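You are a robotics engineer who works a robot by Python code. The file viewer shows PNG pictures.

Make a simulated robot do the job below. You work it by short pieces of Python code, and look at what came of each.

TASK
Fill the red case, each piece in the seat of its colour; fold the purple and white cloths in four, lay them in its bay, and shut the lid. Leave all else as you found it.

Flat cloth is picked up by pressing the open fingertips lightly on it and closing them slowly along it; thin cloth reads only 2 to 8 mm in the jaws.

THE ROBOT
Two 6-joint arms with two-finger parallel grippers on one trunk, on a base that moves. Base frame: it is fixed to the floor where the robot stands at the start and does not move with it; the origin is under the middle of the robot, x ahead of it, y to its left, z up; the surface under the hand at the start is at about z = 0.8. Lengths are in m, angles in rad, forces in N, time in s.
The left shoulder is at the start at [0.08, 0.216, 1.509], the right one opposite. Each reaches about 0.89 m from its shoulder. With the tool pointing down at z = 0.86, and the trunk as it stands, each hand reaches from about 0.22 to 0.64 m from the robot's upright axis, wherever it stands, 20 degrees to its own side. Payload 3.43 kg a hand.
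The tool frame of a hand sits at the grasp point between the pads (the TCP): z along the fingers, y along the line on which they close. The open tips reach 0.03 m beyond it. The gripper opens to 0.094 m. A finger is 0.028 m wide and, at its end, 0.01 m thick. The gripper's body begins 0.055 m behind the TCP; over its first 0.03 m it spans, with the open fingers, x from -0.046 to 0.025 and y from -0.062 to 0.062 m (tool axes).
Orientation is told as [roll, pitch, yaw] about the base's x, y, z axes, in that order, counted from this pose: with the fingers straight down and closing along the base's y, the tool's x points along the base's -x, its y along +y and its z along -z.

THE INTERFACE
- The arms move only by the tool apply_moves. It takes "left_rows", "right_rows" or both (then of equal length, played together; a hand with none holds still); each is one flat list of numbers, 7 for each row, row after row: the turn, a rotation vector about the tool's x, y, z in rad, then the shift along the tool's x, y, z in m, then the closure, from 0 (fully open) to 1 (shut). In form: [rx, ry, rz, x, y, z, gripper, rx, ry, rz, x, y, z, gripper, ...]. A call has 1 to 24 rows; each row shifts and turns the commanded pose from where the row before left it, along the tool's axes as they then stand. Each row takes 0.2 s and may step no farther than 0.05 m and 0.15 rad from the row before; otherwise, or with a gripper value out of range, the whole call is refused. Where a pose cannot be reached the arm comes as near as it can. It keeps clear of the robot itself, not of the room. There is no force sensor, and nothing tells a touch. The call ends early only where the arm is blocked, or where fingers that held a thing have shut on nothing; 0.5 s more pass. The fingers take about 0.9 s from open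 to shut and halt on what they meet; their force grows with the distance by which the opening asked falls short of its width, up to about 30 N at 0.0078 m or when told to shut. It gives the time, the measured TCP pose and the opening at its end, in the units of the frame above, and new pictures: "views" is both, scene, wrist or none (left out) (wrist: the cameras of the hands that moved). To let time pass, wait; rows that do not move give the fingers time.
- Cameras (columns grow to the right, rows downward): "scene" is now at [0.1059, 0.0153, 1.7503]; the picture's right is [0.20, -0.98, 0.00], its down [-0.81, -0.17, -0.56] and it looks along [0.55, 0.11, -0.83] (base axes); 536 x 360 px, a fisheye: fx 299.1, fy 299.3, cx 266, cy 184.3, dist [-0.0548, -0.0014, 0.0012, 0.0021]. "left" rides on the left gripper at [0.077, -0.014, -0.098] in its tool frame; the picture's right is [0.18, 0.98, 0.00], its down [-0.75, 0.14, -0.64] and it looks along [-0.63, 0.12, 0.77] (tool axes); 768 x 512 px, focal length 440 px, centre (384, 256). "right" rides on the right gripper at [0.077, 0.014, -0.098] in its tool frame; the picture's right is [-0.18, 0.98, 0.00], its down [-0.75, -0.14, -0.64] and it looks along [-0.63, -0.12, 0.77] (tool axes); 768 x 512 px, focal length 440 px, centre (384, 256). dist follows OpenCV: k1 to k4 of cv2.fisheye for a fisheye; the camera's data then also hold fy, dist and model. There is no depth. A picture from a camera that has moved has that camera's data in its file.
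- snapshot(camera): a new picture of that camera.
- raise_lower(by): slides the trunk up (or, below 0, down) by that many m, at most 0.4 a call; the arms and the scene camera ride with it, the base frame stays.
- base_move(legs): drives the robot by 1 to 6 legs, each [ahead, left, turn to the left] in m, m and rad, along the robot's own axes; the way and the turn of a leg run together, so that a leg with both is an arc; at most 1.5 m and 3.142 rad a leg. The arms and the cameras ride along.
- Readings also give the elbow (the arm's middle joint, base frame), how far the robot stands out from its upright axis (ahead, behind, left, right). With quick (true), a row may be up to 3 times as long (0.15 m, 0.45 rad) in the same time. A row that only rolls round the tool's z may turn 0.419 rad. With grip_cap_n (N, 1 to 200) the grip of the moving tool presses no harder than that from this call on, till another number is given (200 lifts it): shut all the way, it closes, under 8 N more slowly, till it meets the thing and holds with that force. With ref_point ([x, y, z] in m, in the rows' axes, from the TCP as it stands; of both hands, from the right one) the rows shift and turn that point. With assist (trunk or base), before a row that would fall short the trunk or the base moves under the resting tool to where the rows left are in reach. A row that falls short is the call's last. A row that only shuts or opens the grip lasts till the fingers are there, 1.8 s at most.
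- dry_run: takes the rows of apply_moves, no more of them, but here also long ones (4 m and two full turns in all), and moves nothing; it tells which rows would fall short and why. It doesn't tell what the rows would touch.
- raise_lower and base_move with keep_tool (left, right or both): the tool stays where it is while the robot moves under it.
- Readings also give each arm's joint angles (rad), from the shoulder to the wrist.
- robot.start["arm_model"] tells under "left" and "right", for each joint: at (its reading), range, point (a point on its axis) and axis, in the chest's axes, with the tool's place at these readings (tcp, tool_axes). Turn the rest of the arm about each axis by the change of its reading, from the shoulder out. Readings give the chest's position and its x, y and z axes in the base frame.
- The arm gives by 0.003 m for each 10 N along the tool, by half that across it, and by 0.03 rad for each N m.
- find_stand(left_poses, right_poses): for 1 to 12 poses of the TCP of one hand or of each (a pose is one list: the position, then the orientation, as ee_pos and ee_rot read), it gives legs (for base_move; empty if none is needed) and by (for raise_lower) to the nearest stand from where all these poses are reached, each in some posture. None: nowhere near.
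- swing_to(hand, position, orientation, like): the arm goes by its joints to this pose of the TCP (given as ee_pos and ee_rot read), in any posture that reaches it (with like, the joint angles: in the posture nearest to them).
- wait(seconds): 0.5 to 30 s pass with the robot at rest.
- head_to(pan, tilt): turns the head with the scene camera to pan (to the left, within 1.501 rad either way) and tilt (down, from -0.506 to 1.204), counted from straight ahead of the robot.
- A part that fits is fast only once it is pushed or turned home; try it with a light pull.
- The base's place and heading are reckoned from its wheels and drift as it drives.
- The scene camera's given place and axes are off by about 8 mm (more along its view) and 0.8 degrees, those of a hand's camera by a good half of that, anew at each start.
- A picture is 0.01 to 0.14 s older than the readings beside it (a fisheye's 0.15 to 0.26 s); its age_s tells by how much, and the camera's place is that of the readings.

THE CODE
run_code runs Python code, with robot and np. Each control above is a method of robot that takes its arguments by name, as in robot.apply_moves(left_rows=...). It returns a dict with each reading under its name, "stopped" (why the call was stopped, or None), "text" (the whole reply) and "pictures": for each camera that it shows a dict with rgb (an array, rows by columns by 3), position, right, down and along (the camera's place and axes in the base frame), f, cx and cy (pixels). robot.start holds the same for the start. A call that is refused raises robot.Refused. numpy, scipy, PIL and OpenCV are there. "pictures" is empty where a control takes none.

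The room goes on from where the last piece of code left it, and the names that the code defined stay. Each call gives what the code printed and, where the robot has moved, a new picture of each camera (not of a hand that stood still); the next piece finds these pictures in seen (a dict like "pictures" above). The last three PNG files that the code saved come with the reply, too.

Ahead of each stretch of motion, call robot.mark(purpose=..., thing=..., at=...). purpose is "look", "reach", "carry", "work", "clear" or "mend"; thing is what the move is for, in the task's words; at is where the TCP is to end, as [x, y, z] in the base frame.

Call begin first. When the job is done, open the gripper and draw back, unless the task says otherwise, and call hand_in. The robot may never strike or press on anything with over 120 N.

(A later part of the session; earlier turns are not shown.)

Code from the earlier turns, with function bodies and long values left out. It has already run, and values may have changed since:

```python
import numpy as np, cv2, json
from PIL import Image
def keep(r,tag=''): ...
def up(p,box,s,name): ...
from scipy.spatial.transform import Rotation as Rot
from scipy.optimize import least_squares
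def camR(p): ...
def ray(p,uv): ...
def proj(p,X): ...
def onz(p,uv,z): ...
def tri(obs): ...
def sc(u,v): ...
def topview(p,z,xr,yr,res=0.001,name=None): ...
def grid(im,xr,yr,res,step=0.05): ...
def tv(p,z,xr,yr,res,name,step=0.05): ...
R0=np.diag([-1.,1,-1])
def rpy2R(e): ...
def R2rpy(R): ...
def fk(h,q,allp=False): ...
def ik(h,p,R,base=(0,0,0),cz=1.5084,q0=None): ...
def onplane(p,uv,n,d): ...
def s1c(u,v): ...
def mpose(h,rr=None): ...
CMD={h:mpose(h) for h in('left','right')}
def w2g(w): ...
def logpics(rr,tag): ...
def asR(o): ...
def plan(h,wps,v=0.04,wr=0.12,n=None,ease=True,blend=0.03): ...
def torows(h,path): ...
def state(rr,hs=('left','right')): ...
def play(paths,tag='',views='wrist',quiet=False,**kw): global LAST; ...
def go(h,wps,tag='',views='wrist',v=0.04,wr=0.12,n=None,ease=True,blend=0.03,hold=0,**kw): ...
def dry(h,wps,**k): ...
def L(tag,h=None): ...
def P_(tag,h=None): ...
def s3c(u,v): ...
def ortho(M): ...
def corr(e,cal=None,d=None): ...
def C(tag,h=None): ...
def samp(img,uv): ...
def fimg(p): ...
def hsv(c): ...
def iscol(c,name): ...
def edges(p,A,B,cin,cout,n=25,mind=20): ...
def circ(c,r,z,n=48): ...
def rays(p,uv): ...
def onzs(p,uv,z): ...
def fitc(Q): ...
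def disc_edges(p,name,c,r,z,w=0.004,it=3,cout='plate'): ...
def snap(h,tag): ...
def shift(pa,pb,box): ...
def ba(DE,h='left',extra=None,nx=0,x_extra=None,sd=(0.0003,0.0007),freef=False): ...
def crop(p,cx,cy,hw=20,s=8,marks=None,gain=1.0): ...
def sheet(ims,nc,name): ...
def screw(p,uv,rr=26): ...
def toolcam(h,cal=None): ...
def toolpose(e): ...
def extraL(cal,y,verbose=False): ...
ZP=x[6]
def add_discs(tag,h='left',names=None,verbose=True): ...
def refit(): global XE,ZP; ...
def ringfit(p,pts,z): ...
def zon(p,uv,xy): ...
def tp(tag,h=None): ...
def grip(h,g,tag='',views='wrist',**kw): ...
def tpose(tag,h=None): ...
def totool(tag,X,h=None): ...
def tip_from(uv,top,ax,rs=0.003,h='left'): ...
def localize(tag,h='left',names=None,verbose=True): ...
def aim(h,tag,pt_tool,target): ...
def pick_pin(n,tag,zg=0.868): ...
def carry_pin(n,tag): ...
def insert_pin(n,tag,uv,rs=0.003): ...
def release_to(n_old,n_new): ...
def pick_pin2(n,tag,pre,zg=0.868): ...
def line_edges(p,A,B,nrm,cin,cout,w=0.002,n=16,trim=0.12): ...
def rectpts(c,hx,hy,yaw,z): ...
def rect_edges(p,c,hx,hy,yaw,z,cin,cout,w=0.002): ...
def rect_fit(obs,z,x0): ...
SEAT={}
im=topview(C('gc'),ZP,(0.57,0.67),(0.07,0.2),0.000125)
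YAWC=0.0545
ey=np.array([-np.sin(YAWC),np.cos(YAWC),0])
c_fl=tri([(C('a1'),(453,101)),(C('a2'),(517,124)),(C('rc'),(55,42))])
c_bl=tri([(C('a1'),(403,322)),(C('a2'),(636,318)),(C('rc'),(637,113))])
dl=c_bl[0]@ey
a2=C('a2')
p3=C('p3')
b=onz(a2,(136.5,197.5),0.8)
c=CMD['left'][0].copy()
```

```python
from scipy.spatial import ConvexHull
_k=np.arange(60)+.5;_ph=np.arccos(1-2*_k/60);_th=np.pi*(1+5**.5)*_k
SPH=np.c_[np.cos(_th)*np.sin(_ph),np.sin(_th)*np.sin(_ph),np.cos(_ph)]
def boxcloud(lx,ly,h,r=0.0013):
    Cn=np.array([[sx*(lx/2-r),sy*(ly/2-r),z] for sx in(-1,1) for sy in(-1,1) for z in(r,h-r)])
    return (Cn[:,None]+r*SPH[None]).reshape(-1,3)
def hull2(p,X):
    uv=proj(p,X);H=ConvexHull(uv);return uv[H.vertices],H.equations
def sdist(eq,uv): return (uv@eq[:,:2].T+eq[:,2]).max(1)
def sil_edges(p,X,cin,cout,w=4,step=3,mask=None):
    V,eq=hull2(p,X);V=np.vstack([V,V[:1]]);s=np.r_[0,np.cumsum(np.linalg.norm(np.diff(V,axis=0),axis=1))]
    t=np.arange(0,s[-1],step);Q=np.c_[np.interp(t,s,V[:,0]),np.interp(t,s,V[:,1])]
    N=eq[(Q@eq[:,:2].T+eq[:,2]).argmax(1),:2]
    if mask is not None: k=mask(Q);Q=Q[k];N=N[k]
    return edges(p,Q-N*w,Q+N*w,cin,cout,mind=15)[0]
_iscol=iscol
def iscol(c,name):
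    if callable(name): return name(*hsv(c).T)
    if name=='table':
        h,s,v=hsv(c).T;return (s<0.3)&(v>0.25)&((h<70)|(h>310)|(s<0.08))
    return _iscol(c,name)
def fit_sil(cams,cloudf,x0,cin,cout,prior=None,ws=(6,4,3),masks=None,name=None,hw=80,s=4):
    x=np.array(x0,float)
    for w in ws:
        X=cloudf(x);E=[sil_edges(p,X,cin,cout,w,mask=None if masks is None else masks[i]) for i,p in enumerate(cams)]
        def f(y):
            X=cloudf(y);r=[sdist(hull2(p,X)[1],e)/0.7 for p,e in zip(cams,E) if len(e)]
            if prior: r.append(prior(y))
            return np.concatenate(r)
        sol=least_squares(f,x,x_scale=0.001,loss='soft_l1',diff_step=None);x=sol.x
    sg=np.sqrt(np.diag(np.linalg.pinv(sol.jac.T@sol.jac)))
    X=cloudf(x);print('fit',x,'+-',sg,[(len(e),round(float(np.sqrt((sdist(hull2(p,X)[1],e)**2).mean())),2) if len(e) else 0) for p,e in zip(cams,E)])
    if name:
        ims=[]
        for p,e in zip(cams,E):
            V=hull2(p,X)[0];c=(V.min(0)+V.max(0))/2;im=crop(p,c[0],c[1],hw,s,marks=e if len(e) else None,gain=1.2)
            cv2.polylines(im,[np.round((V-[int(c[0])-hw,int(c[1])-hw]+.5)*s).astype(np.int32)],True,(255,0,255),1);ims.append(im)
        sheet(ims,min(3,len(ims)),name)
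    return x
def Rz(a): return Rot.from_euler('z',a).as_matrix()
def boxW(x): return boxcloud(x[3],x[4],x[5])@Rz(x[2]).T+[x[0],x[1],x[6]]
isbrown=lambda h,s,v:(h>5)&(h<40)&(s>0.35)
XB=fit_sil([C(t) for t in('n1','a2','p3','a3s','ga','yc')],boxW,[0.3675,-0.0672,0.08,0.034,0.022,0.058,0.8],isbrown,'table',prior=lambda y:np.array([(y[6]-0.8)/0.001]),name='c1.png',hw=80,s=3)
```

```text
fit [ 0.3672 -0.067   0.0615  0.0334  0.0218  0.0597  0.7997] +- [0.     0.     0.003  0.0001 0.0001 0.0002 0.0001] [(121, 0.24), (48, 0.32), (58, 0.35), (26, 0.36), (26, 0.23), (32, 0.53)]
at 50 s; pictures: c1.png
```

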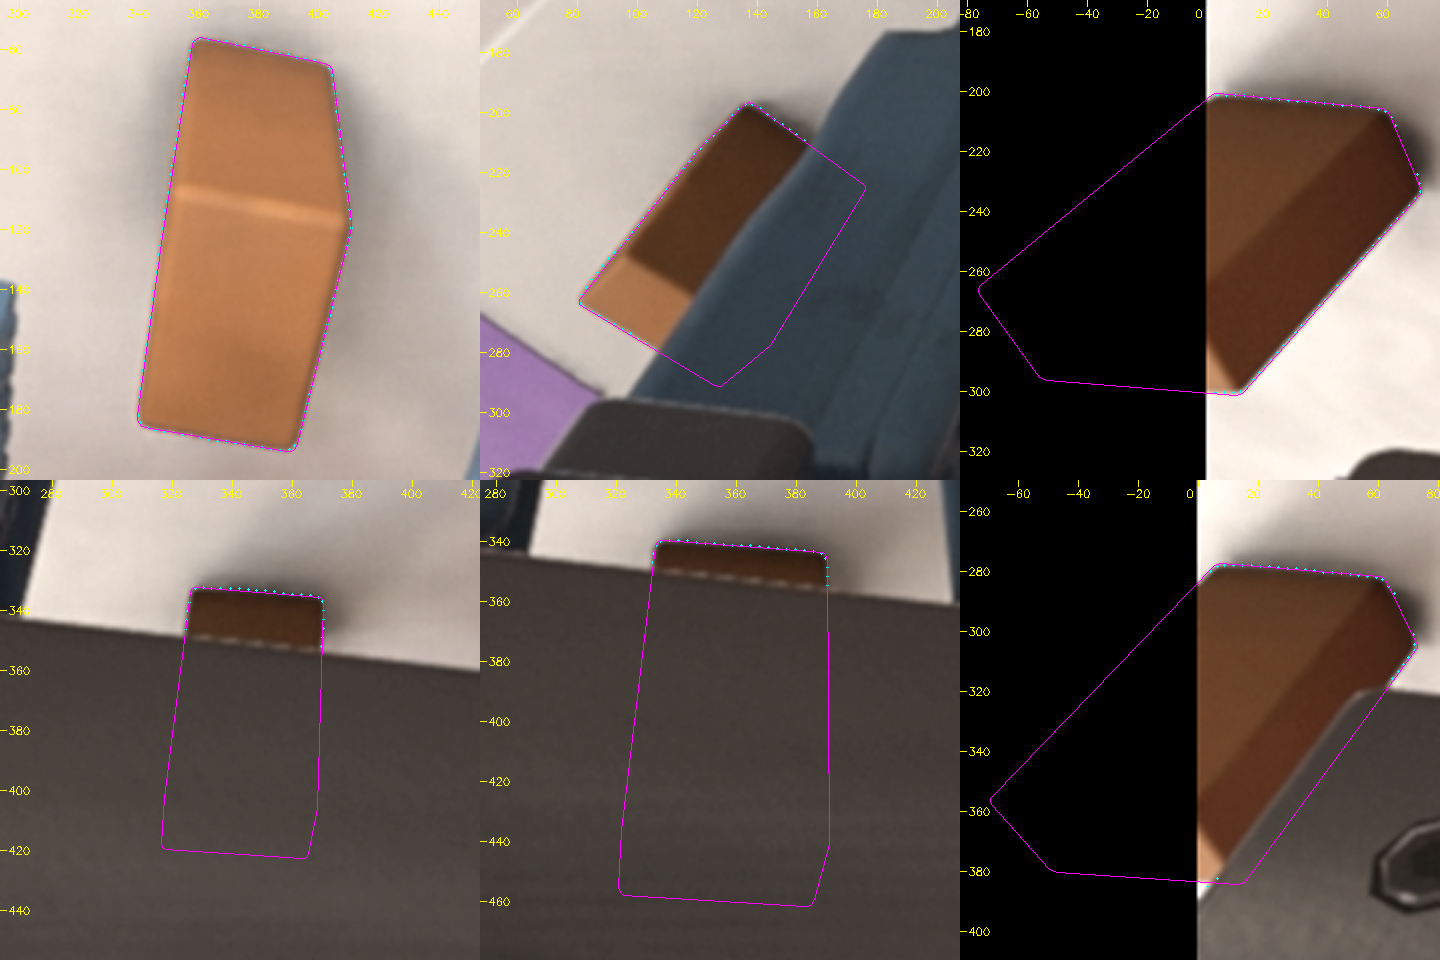

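```python
def corrcmd(h,tag,Pw,Rw):
    """command that would give the world tool pose (Pw,Rw), using the offsets seen in picture tag"""
    P,R=tpose(tag,h);return CMD[h][0]+(np.array(Pw)-P),Rw@R.T@CMD[h][1]
Pg,Rg=corrcmd('left','n1',[XB[0],XB[1],0.866],rpy2R([0,0,XB[2]]))
go('left',[(Pg+[0,0,0.028],Rg,w2g(0.042)),(Pg,Rg)],'n2',v=0.022,blend=0.01)
localize('n2')
XB2=fit_sil([C('n2')],lambda y:boxW([y[0],y[1],y[2],*XB[3:]]),XB[:3],isbrown,'table')
w=grip('left',1.0,'n3')['left_width']
if 0.017<w<0.025:
    s=SEAT['brown'][:2];robot.mark(purpose='carry',thing='brown block',at=[*map(float,s),0.871])
    YS=[0,0,YAWC-np.pi/2]
    go('left',[([Pg[0],Pg[1],0.91],None),([0.41,-0.025,0.955],[0,0,-0.2]),([0.585,0.145,0.955],[0,0,-1.45]),([*s,0.935],YS),([*s,0.903],YS)],'n4',v=0.04,wr=0.135,blend=0.02)
    localize('n4')
    sheet([crop(P_(t),375,190,95,4,gain=1.3) for t in('n2','n3','n4')],3,'c1.png')
```

```text
left pos [ 0.3681 -0.0677  0.8659] rot [-0.003, 0.003, 0.063] w 0.0418 | meas-cmd mm [ 0.2  0.5 -0.5] rot [0.002 0.003 0.001] q [-0.73, -0.042, 0.0, 1.496, 0.003, -1.454, 0.794]
t 51.1 chest [0.0403, -0.0601, 1.5084] stopped None
loc n2 {'orange': 22} [ 0.09  0.28  0.33 -0.08  0.14  0.04]
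fit [ 0.3673 -0.0669  0.0658] +- [0.     0.     0.0023] [(156, 0.24)]
left pos [ 0.3684 -0.0677  0.8663] rot [-0.003, 0.003, 0.063] w 0.0212 | meas-cmd mm [ 0.5  0.5 -0.1] rot [0.002 0.003 0.001] q [-0.728, -0.042, 0.0, 1.497, 0.005, -1.454, 0.794]
t 52.1 chest [0.0403, -0.0601, 1.5084] stopped None
left pos [0.6116 0.1629 0.9033] rot [0.002, -0.002, -1.518] w 0.0212 | meas-cmd mm [ 0.4 -0.1  0.3] rot [-0.002 -0.002 -0.002] q [0.019, 0.422, 0.0, 0.995, 0.002, -1.417, -1.534]
t 55.8 chest [0.04, -0.0602, 1.5084] stopped None
loc n4 {'orange': 28, 'teal': 45, 'yellow': 21, 'green': 25, 'red': 31} [ 0.06 -0.32 -0.01  1.05  0.26 -1.09]
at 56 s; pictures: scene, left
```

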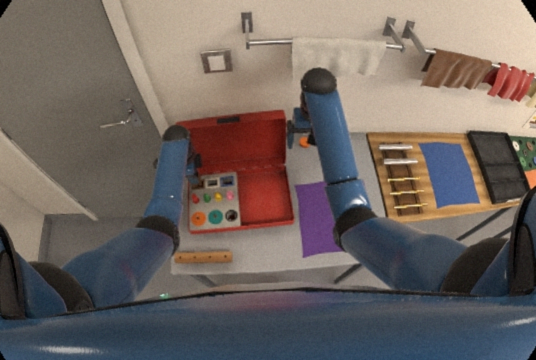

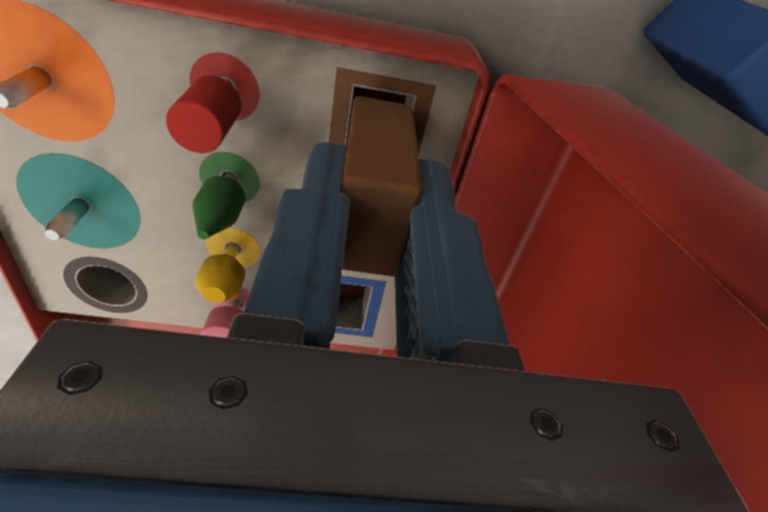

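```python
def tcam(tag,h=None):
    e=L(tag,h);q=toolcam(e['h']);q['rgb']=e['p']['rgb'];return q
def inhand0(tag,X,h=None):
    P,R=tpose(tag,h);return R.T@(np.array([X[0],X[1],X[6]])-P),R.T@Rz(X[2])
def inhand_fit(tag,t0,R0_,cloud,cin,cout,name=None,h=None,mask=None,sd=(0.0006,0.001,0.0003,0.01,0.004,0.02),ws=(4,3,3)):
    cf=lambda y:cloud@(Rot.from_rotvec(y[3:]).as_matrix()@R0_).T+t0+y[:3]
    y=fit_sil([tcam(tag,h)],cf,np.zeros(6),cin,cout,prior=lambda y:y/np.array(sd),ws=ws,name=name,hw=100,s=6,masks=[mask])
    return t0+y[:3],Rot.from_rotvec(y[3:]).as_matrix()@R0_
XBn=np.array([*XB2,*XB[3:]]);t0,Rb0=inhand0('n2',XBn);print(t0,Rot.from_matrix(Rb0@R0).as_rotvec())
BC=boxcloud(*XB[3:6])
notfinger=lambda Q:(Q[:,1]<140)|((Q[:,1]>262)&(Q[:,0]>350)&(Q[:,0]<392))
ib=lambda h,s,v:(h>5)&(h<45)&(s>0.3)
tb,Rb=inhand_fit('n4',t0,Rb0,BC,ib,'any',name='c1.png',mask=notfinger)
print(tb,Rot.from_matrix(Rb@R0).as_rotvec())
p=C('n4');E=rect_edges(p,SEAT['brown'][:2],0.019,0.0235,YAWC,ZP,'brown','plate');print([len(e) for e in E])
for i,uv in enumerate(E):
    if len(uv): print(i,((onzs(p,uv,ZP)[:,:2]-SEAT['brown'][:2])@Rz(YAWC)[:2,:2]).mean(0))
P,R=tpose('n4');print('bottom now',P+R@tb,'rot',Rot.from_matrix(Rz(YAWC-np.pi/2).T@R@Rb).as_rotvec())
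sheet([crop(P_(t),375,190,100,3,gain=1.3) for t in('n2','n3','n4')],3,'c2.png')
```

```text
[ 0.0002 -0.      0.0664] [-0.0029 -0.0028 -0.0022]
fit [ 0.0003 -0.0008 -0.001   0.0313  0.0012  0.0153] +- [0.0001 0.0001 0.0003 0.0071 0.0042 0.0085] [(56, 0.34)]
[ 0.0005 -0.0009  0.0654] [ 0.0284 -0.0016  0.0131]
[7, 11, 0, 0]
0 [-0.0087  0.0233]
1 [-0.0191  0.006 ]
bottom now [0.6102 0.1638 0.8377] rot [-0.0272 -0.0007 -0.0157]
at 56 s; pictures: c1.png, c2.png
```

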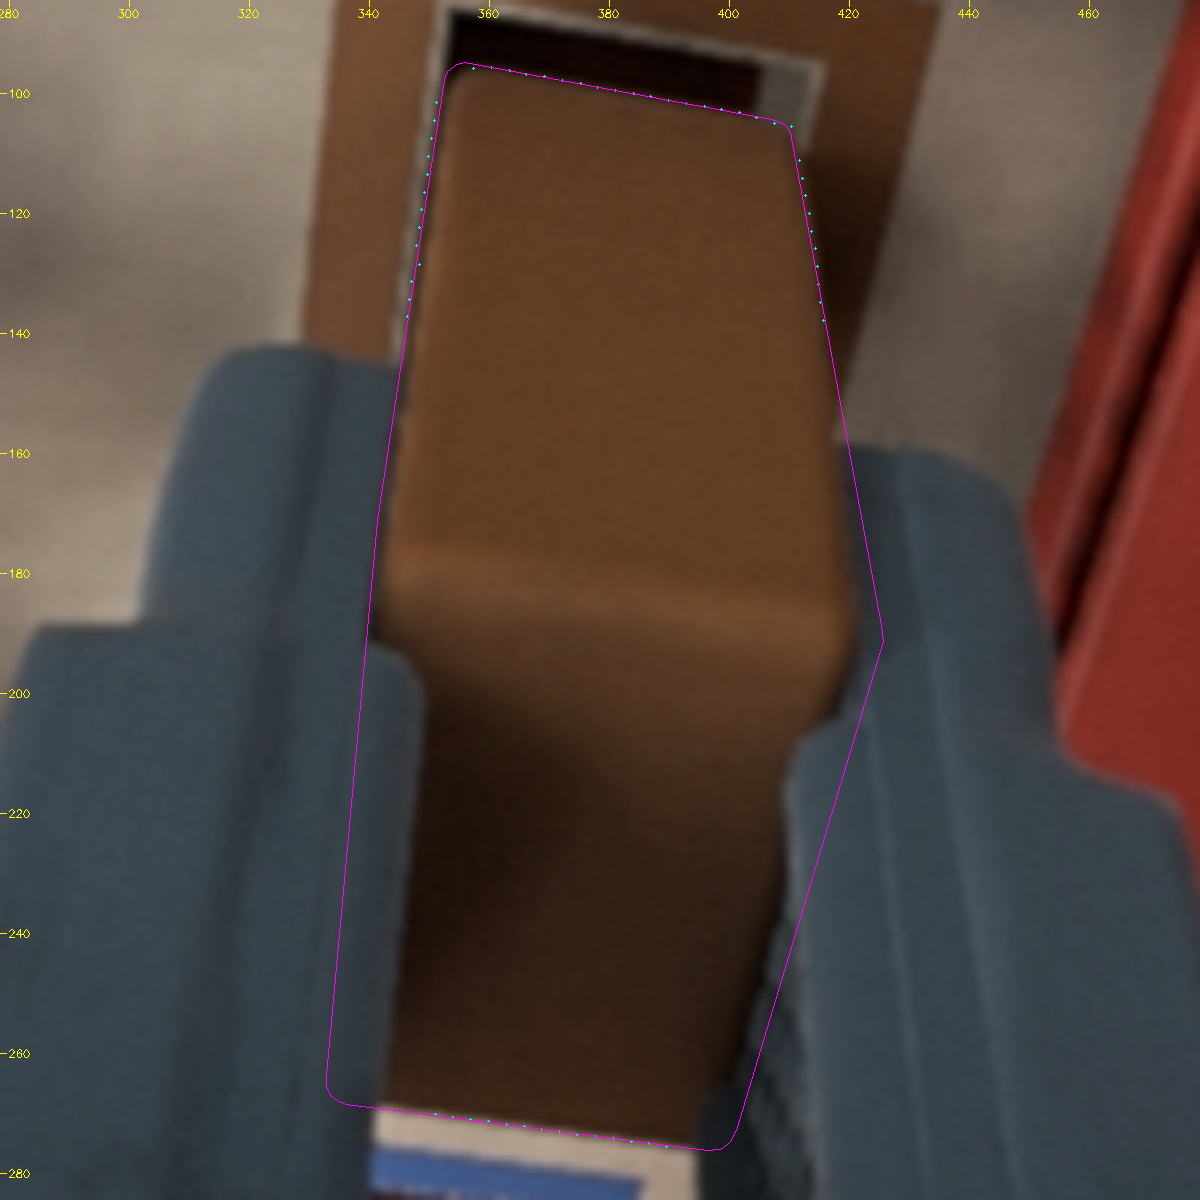

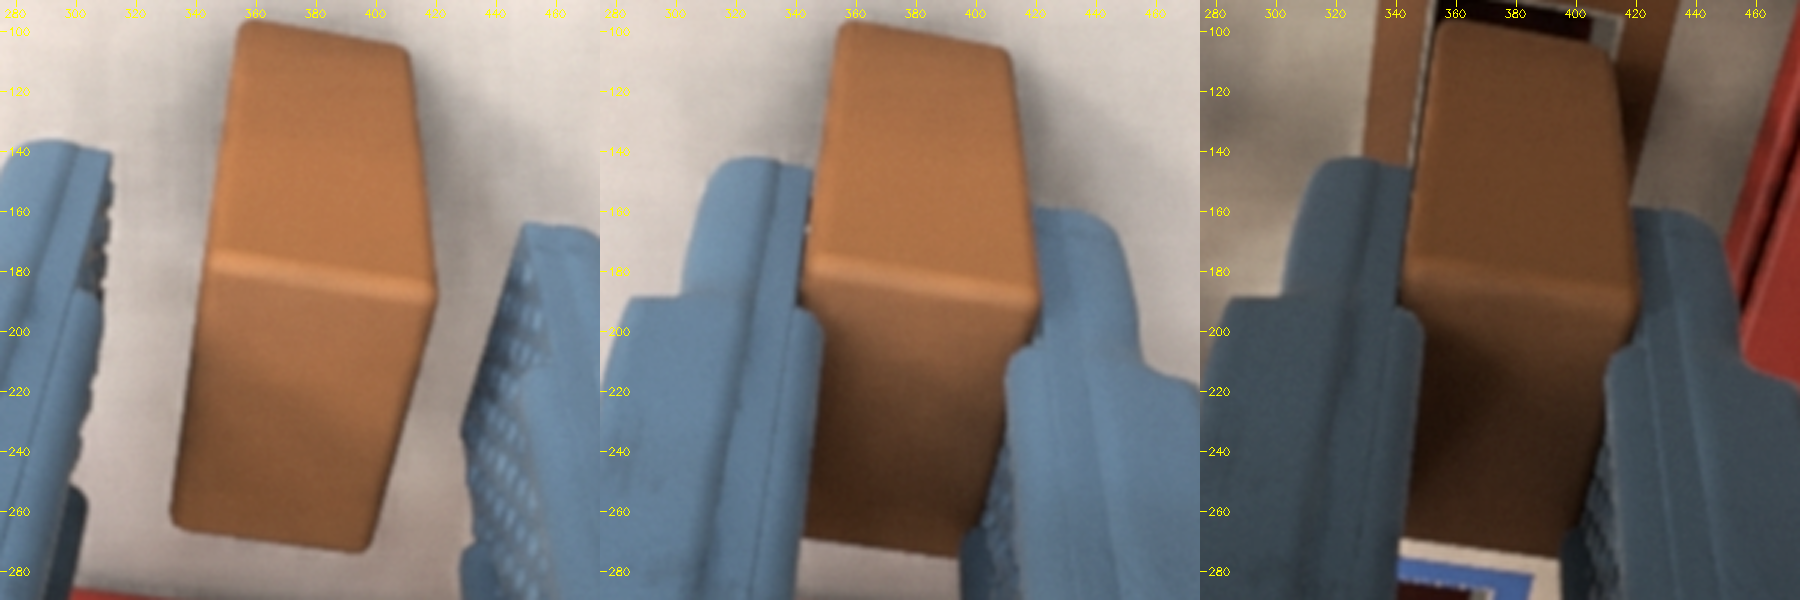

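```python
tb,Rb=inhand_fit('n3',t0,Rb0,BC,isbrown,'table',mask=notfinger,sd=(0.0004,0.0007,0.0003,0.005,0.003,0.005))
print(tb,Rot.from_matrix(Rb@R0).as_rotvec())
def seat_cmd(h,tag,tb,Rb,xy,z,yaw):
    Rw=Rz(yaw)@Rb.T;Pw=np.array([*xy,z])-Rw@tb
    a,Ra=corrcmd(h,tag,Pw,Rw);print('corr mm',np.round((a-CMD[h][0])*1000,2),'rot',Rot.from_matrix(Ra@CMD[h][1].T).as_rotvec());return a,Ra
a,Ra=seat_cmd('left','n4',tb,Rb,SEAT['brown'][:2],ZP+0.002,YAWC-np.pi/2)
robot.mark(purpose='work',thing='brown block',at=list(map(float,a+[0,0,-0.028])))
rr=go('left',[(a,Ra),(a+[0,0,-0.006],None),(a+[0,0,-0.0285],None)],'n5',v=0.007,blend=0.002)
localize('n5');P,R=tpose('n5');print('bottom at',P+R@tb)
```

```text
fit [-0.      0.0001 -0.0006 -0.0001  0.0009  0.0002] +- [0.0001 0.0001 0.0002 0.0036 0.0029 0.0044] [(59, 0.21)]
[0.0002 0.     0.0658] [-0.003  -0.0019 -0.002 ]
corr mm [ 0.44 -0.57 -5.56] rot [0.0008 0.0043 0.0006]
left pos [0.6124 0.1625 0.8697] rot [0.0, -0.002, -1.517] w 0.0212 | meas-cmd mm [0.7 0.  0.8] rot [-0.003 -0.004 -0.001] q [0.017, 0.475, 0.0, 0.799, 0.002, -1.274, -1.532]
t 57.4 chest [0.0405, -0.06, 1.5085] stopped None
loc n5 {'teal': 29, 'red': 28} [-0.27 -0.87  0.25  0.01  0.53 -2.12]
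bottom at [0.6115 0.1628 0.804 ]
at 57 s; pictures: scene, left
```

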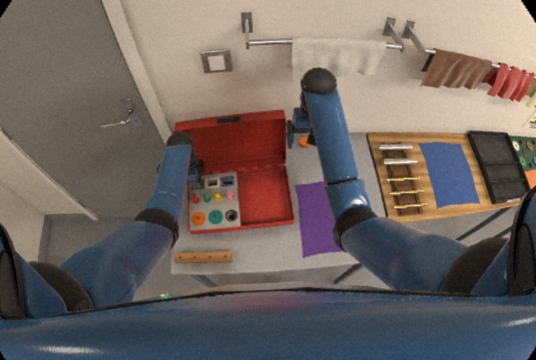

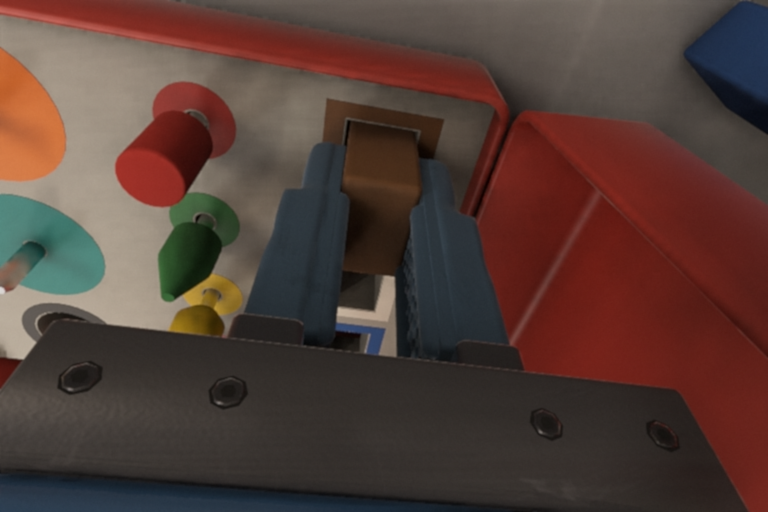

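```python
isblue=lambda h,s,v:(h>205)&(h<240)&(s>0.5)
lb=C('b1','left');a2=C('a2')
print(onz(lb,(288,269),0.8),onz(lb,(304,276),0.8),onz(a2,(664,319),0.8),onz(a2,(687,317),0.8),onz(a2,(658,336),0.8),onz(C('n5'),(686,52),0.8),onz(C('n5'),(745,1),0.8),onz(C('n4'),(645,33),0.8))
sheet([crop(lb,285,300,50,6,gain=1.5),crop(a2,690,355,50,6,gain=1.5),crop(C('n4'),700,60,75,4,gain=1.5),crop(C('n5'),700,70,75,4,gain=1.5)],2,'c1.png')
```

```text
[0.7127 0.2202 0.8   ] [0.7198 0.2373 0.8   ] [0.7124 0.2205 0.8   ] [0.7218 0.2384 0.8   ] [0.7347 0.2099 0.8   ] [0.7113 0.2192 0.8   ] [0.7198 0.2375 0.8   ] [0.7125 0.2186 0.8   ]
at 57 s; pictures: c1.png
```

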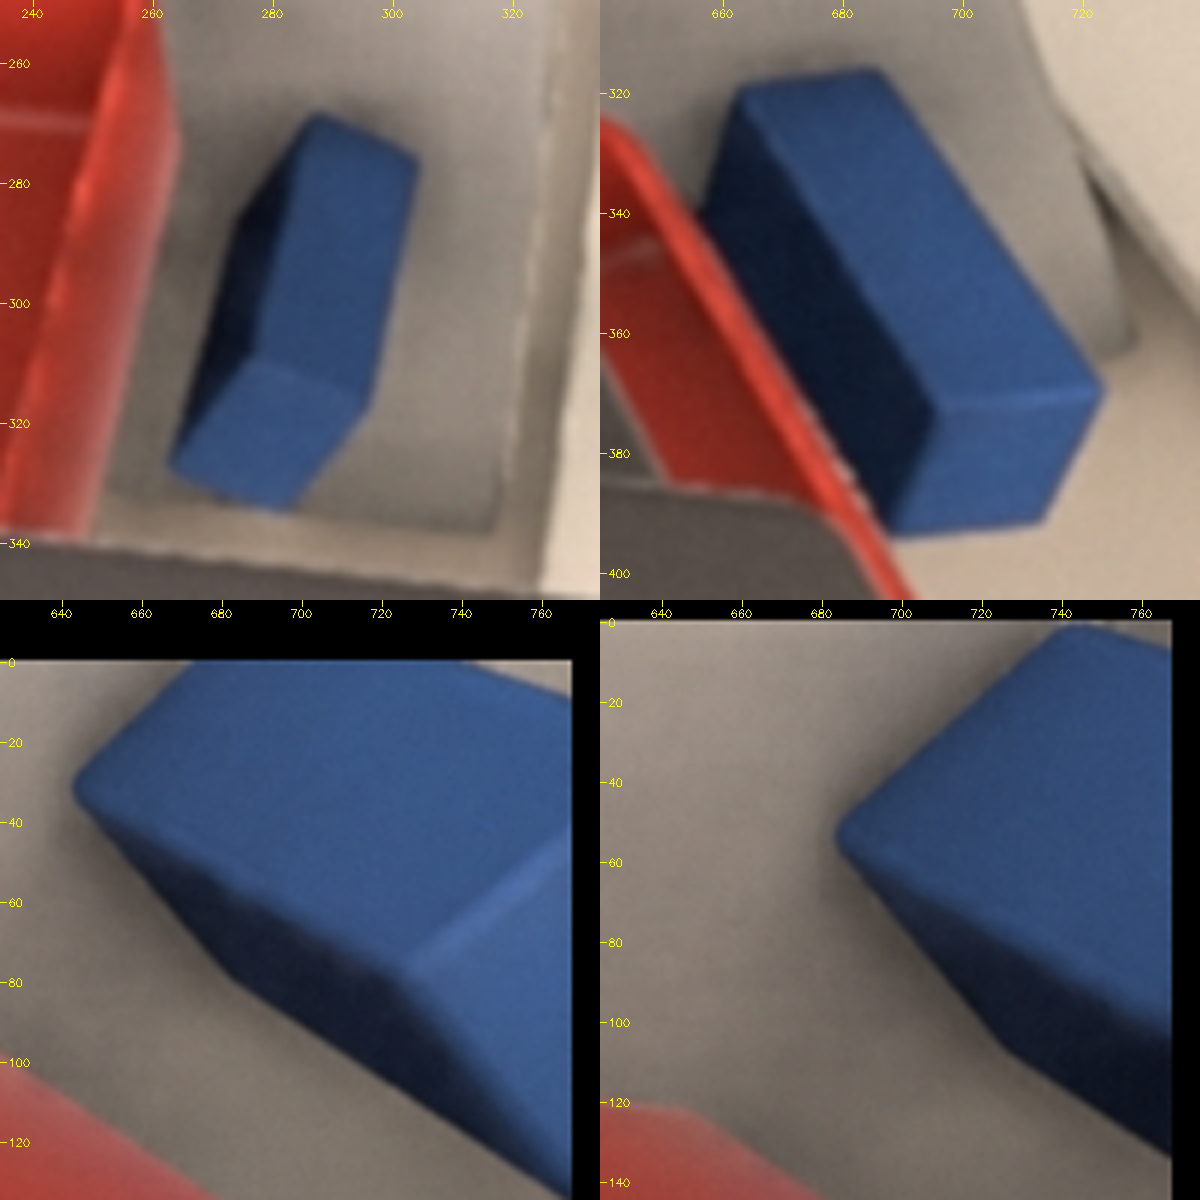

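```python
XBL=fit_sil([lb,a2,C('n4'),C('n5')],boxW,[0.731,0.2215,-0.45,0.0336,0.022,0.06,0.8],isblue,'table',prior=lambda y:np.array([(y[6]-0.7997)/0.0003,(y[3]-0.0336)/0.0004,(y[4]-0.022)/0.0004]),name='c1.png',hw=80,s=3)
# case frame: origin at the middle of the plate's front-left... use line fits on rim
n1=C('n1')
print('front-right rim',onz(n1,(155,254),0.838),'front-left',onz(n1,(745,336),0.838),'bottom FR',onz(n1,(183,210),0.8),'bottom FL',onz(n1,(712,293),0.8))
print('lid back-bottom corner',tri([(C('n4'),(606,89)),(C('n5'),(647,123)),(C('b1','left'),(264,272))]))
print('lid rim bottom corner',tri([(C('n4'),(503,75)),(C('n5'),(523,111)),(C('rc'),(656,117))]))
print('case rim corner',tri([(C('n4'),(490,80)),(C('n5'),(510,111)),(C('rc'),(638,114))]))
print('table corner',onz(lb,(317,338),0.8),onz(a2,(729,362),0.8))
isred=lambda h,s,v:((h<20)|(h>345))&(s>0.42)
def lidcloud(x):
    # x: hinge x at y=0, z, angle, y left, depth, length, width
    hx,hz,ang,yl,dep,ln,wd=x
    u=np.array([np.sin(ang),0,np.cos(ang)]);n=np.array([np.cos(ang),0,-np.sin(ang)])
    B=boxcloud(dep,wd,ln,0.004)
    X=np.array([hx,yl-wd/2,hz])+np.outer(B[:,0]+dep/2,n)+np.outer(B[:,1],[0,1,0])+np.outer(B[:,2],u)
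    return X@Rz(YAWC).T
def over(p,X,name,box=None,s=1.5):
    im=cv2.resize(p['rgb'],None,fx=s,fy=s,interpolation=cv2.INTER_CUBIC)
    for Xi in (X if isinstance(X,list) else [X]):
        Xi=Xi[(Xi-p['position'])@p['along']>0.02]
        V=hull2(p,Xi)[0];cv2.polylines(im,[np.round((V+.5)*s).astype(np.int32)],True,(0,255,255),1)
    if box: im=im[int(box[1]*s):int(box[3]*s),int(box[0]*s):int(box[2]*s)]
    if name: Image.fromarray(im).save(name)
    return im
XL=np.array([0.657,0.839,0.28,0.1645,0.045,0.205,0.345])
sheet([over(C(t,'left'),lidcloud(XL),None,s=1.2) for t in('b1','a2','n4','n5')],2,'c2.png')
```

```text
fit [ 0.7295  0.2219 -0.4051  0.0338  0.0219  0.0597  0.7997] +- [0.0003 0.0001 0.007  0.0004 0.0002 0.0003 0.0003] [(31, 0.29), (39, 0.1), (25, 0.15), (5, 0.36)]
front-right rim [ 0.4609 -0.1588  0.838 ] front-left [0.4384 0.1853 0.838 ] bottom FR [ 0.4594 -0.1575  0.8   ] bottom FL [0.4389 0.1876 0.8   ]
lid back-bottom corner (array([0.6919, 0.2014, 0.8308]), array([0.0003, 0.0001, 0.0003]))
lid rim bottom corner (array([0.6473, 0.1999, 0.8429]), array([0.0004, 0.0005, 0.0001]))
case rim corner (array([0.647 , 0.1958, 0.8332]), array([0.001 , 0.0002, 0.0011]))
table corner [0.82  0.259 0.8  ] [0.8198 0.2584 0.8   ]
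at 57 s; pictures: c1.png, c2.png
```

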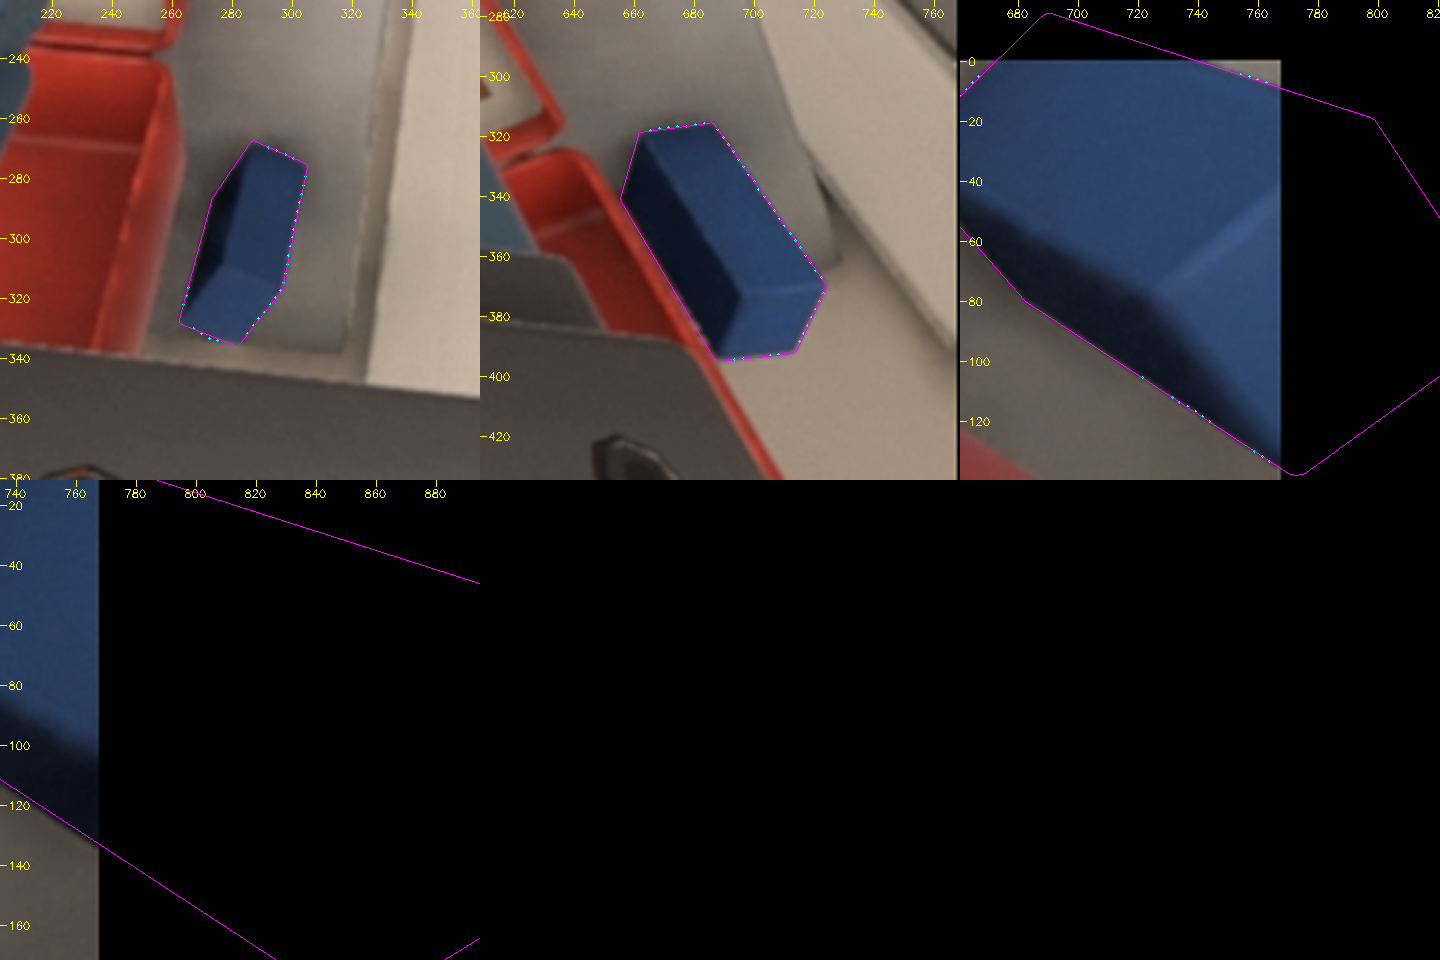

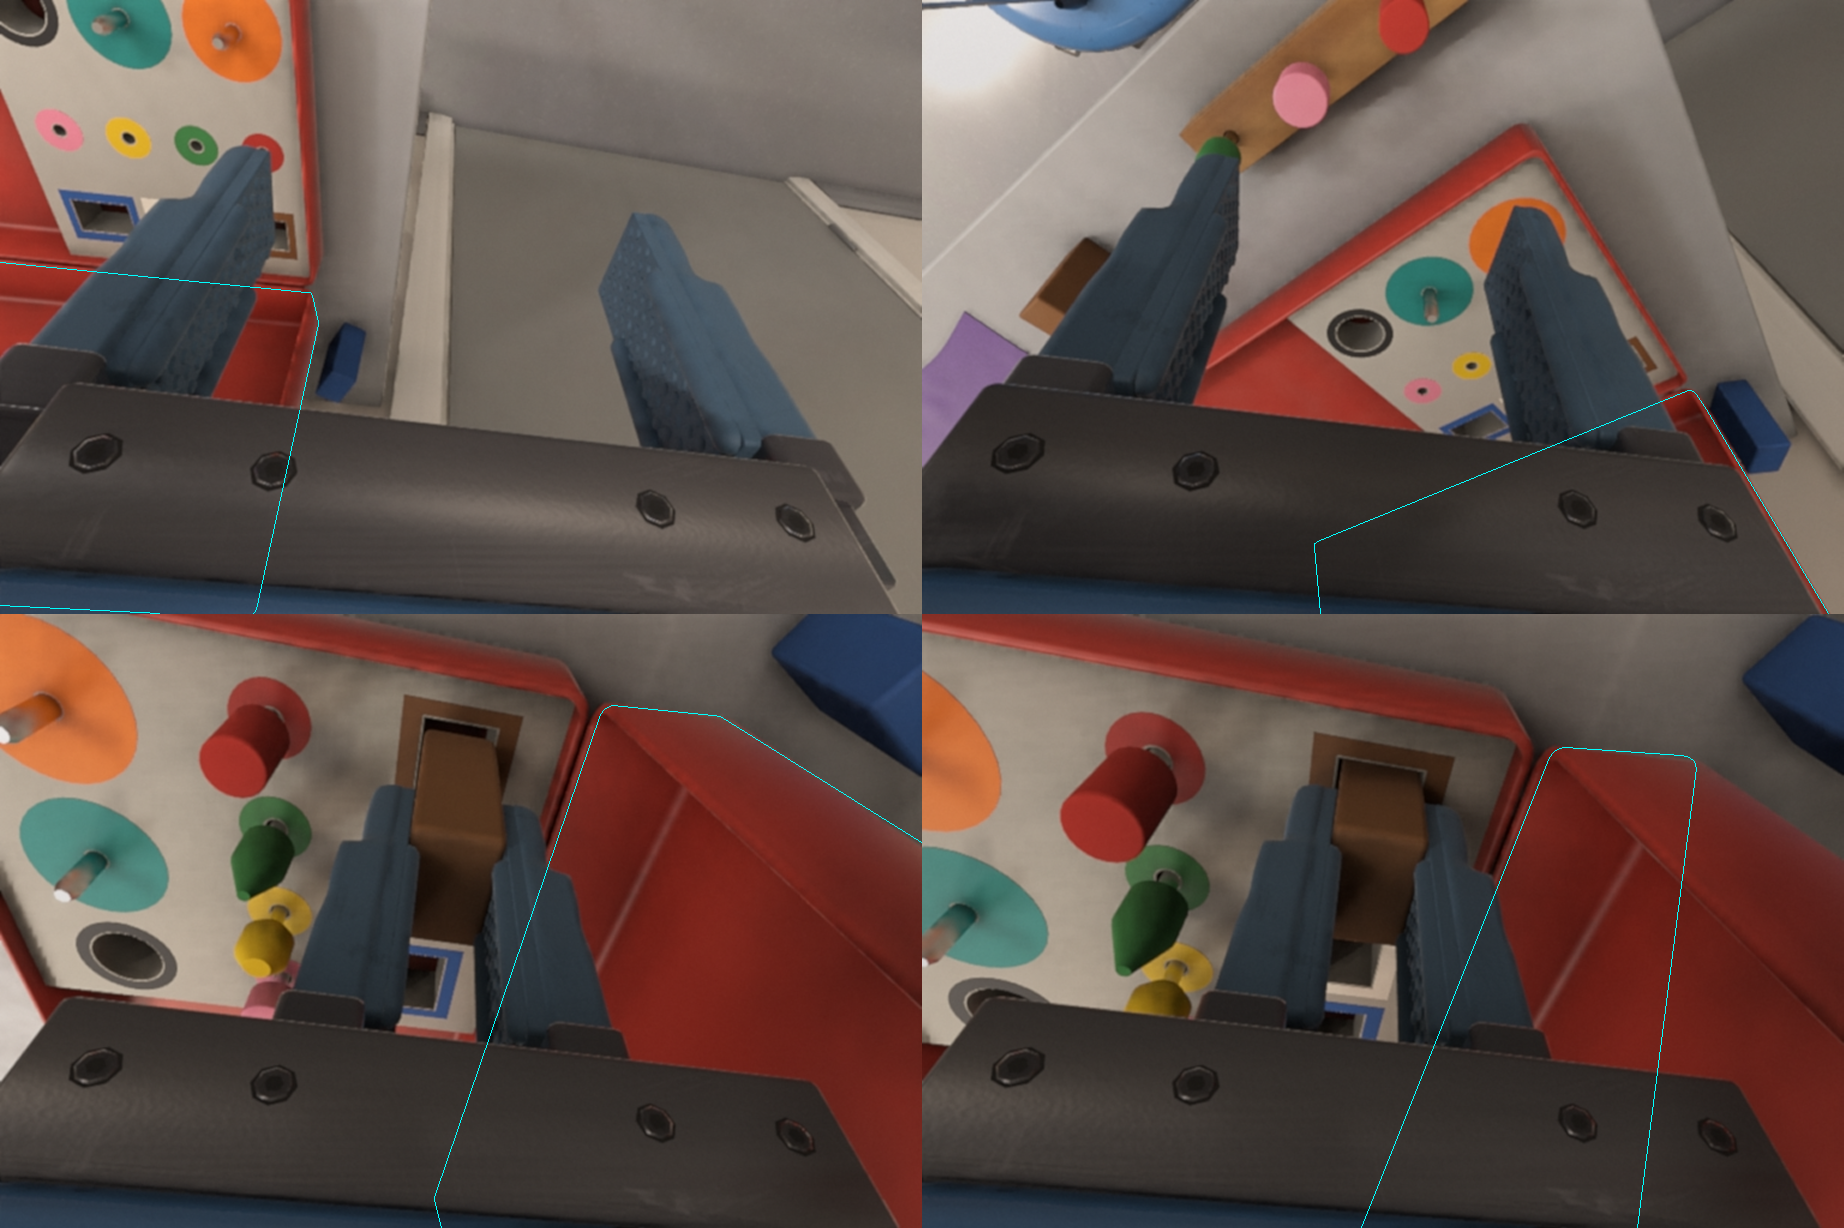

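```python
a1=C('a1');rn=C('n1')
print('frame foot',[onz(lb,uv,0) for uv in((358,93),(378,99),(349,109),(500,121),(657,152))])
# vertical edges of the door frame: intersect vertical planes from two views
def vline(obs):
    A=[];b=[]
    for p,uv in obs:
        o,d=ray(p,uv);n=np.array([-d[1],d[0]]);n/=np.linalg.norm(n);A.append(n);b.append(n@o[:2])
    return np.linalg.lstsq(np.array(A),np.array(b),rcond=None)[0]
up(P_('a2'),(560,0,768,400),3,'c1.png');up(lb,(260,60,420,370),4,'c2.png')
sn=seen['scene'];up(sn,(130,110,250,240),9,'s1.png')
```

```text
frame foot [array([0.8126, 0.2713, 0.    ]), array([0.8188, 0.3249, 0.    ]), array([0.8588, 0.2537, 0.    ]), array([0.8194, 0.6593, 0.    ]), array([0.8277, 1.1289, 0.    ])]
at 57 s; pictures: c1.png, c2.png, s1.png
```

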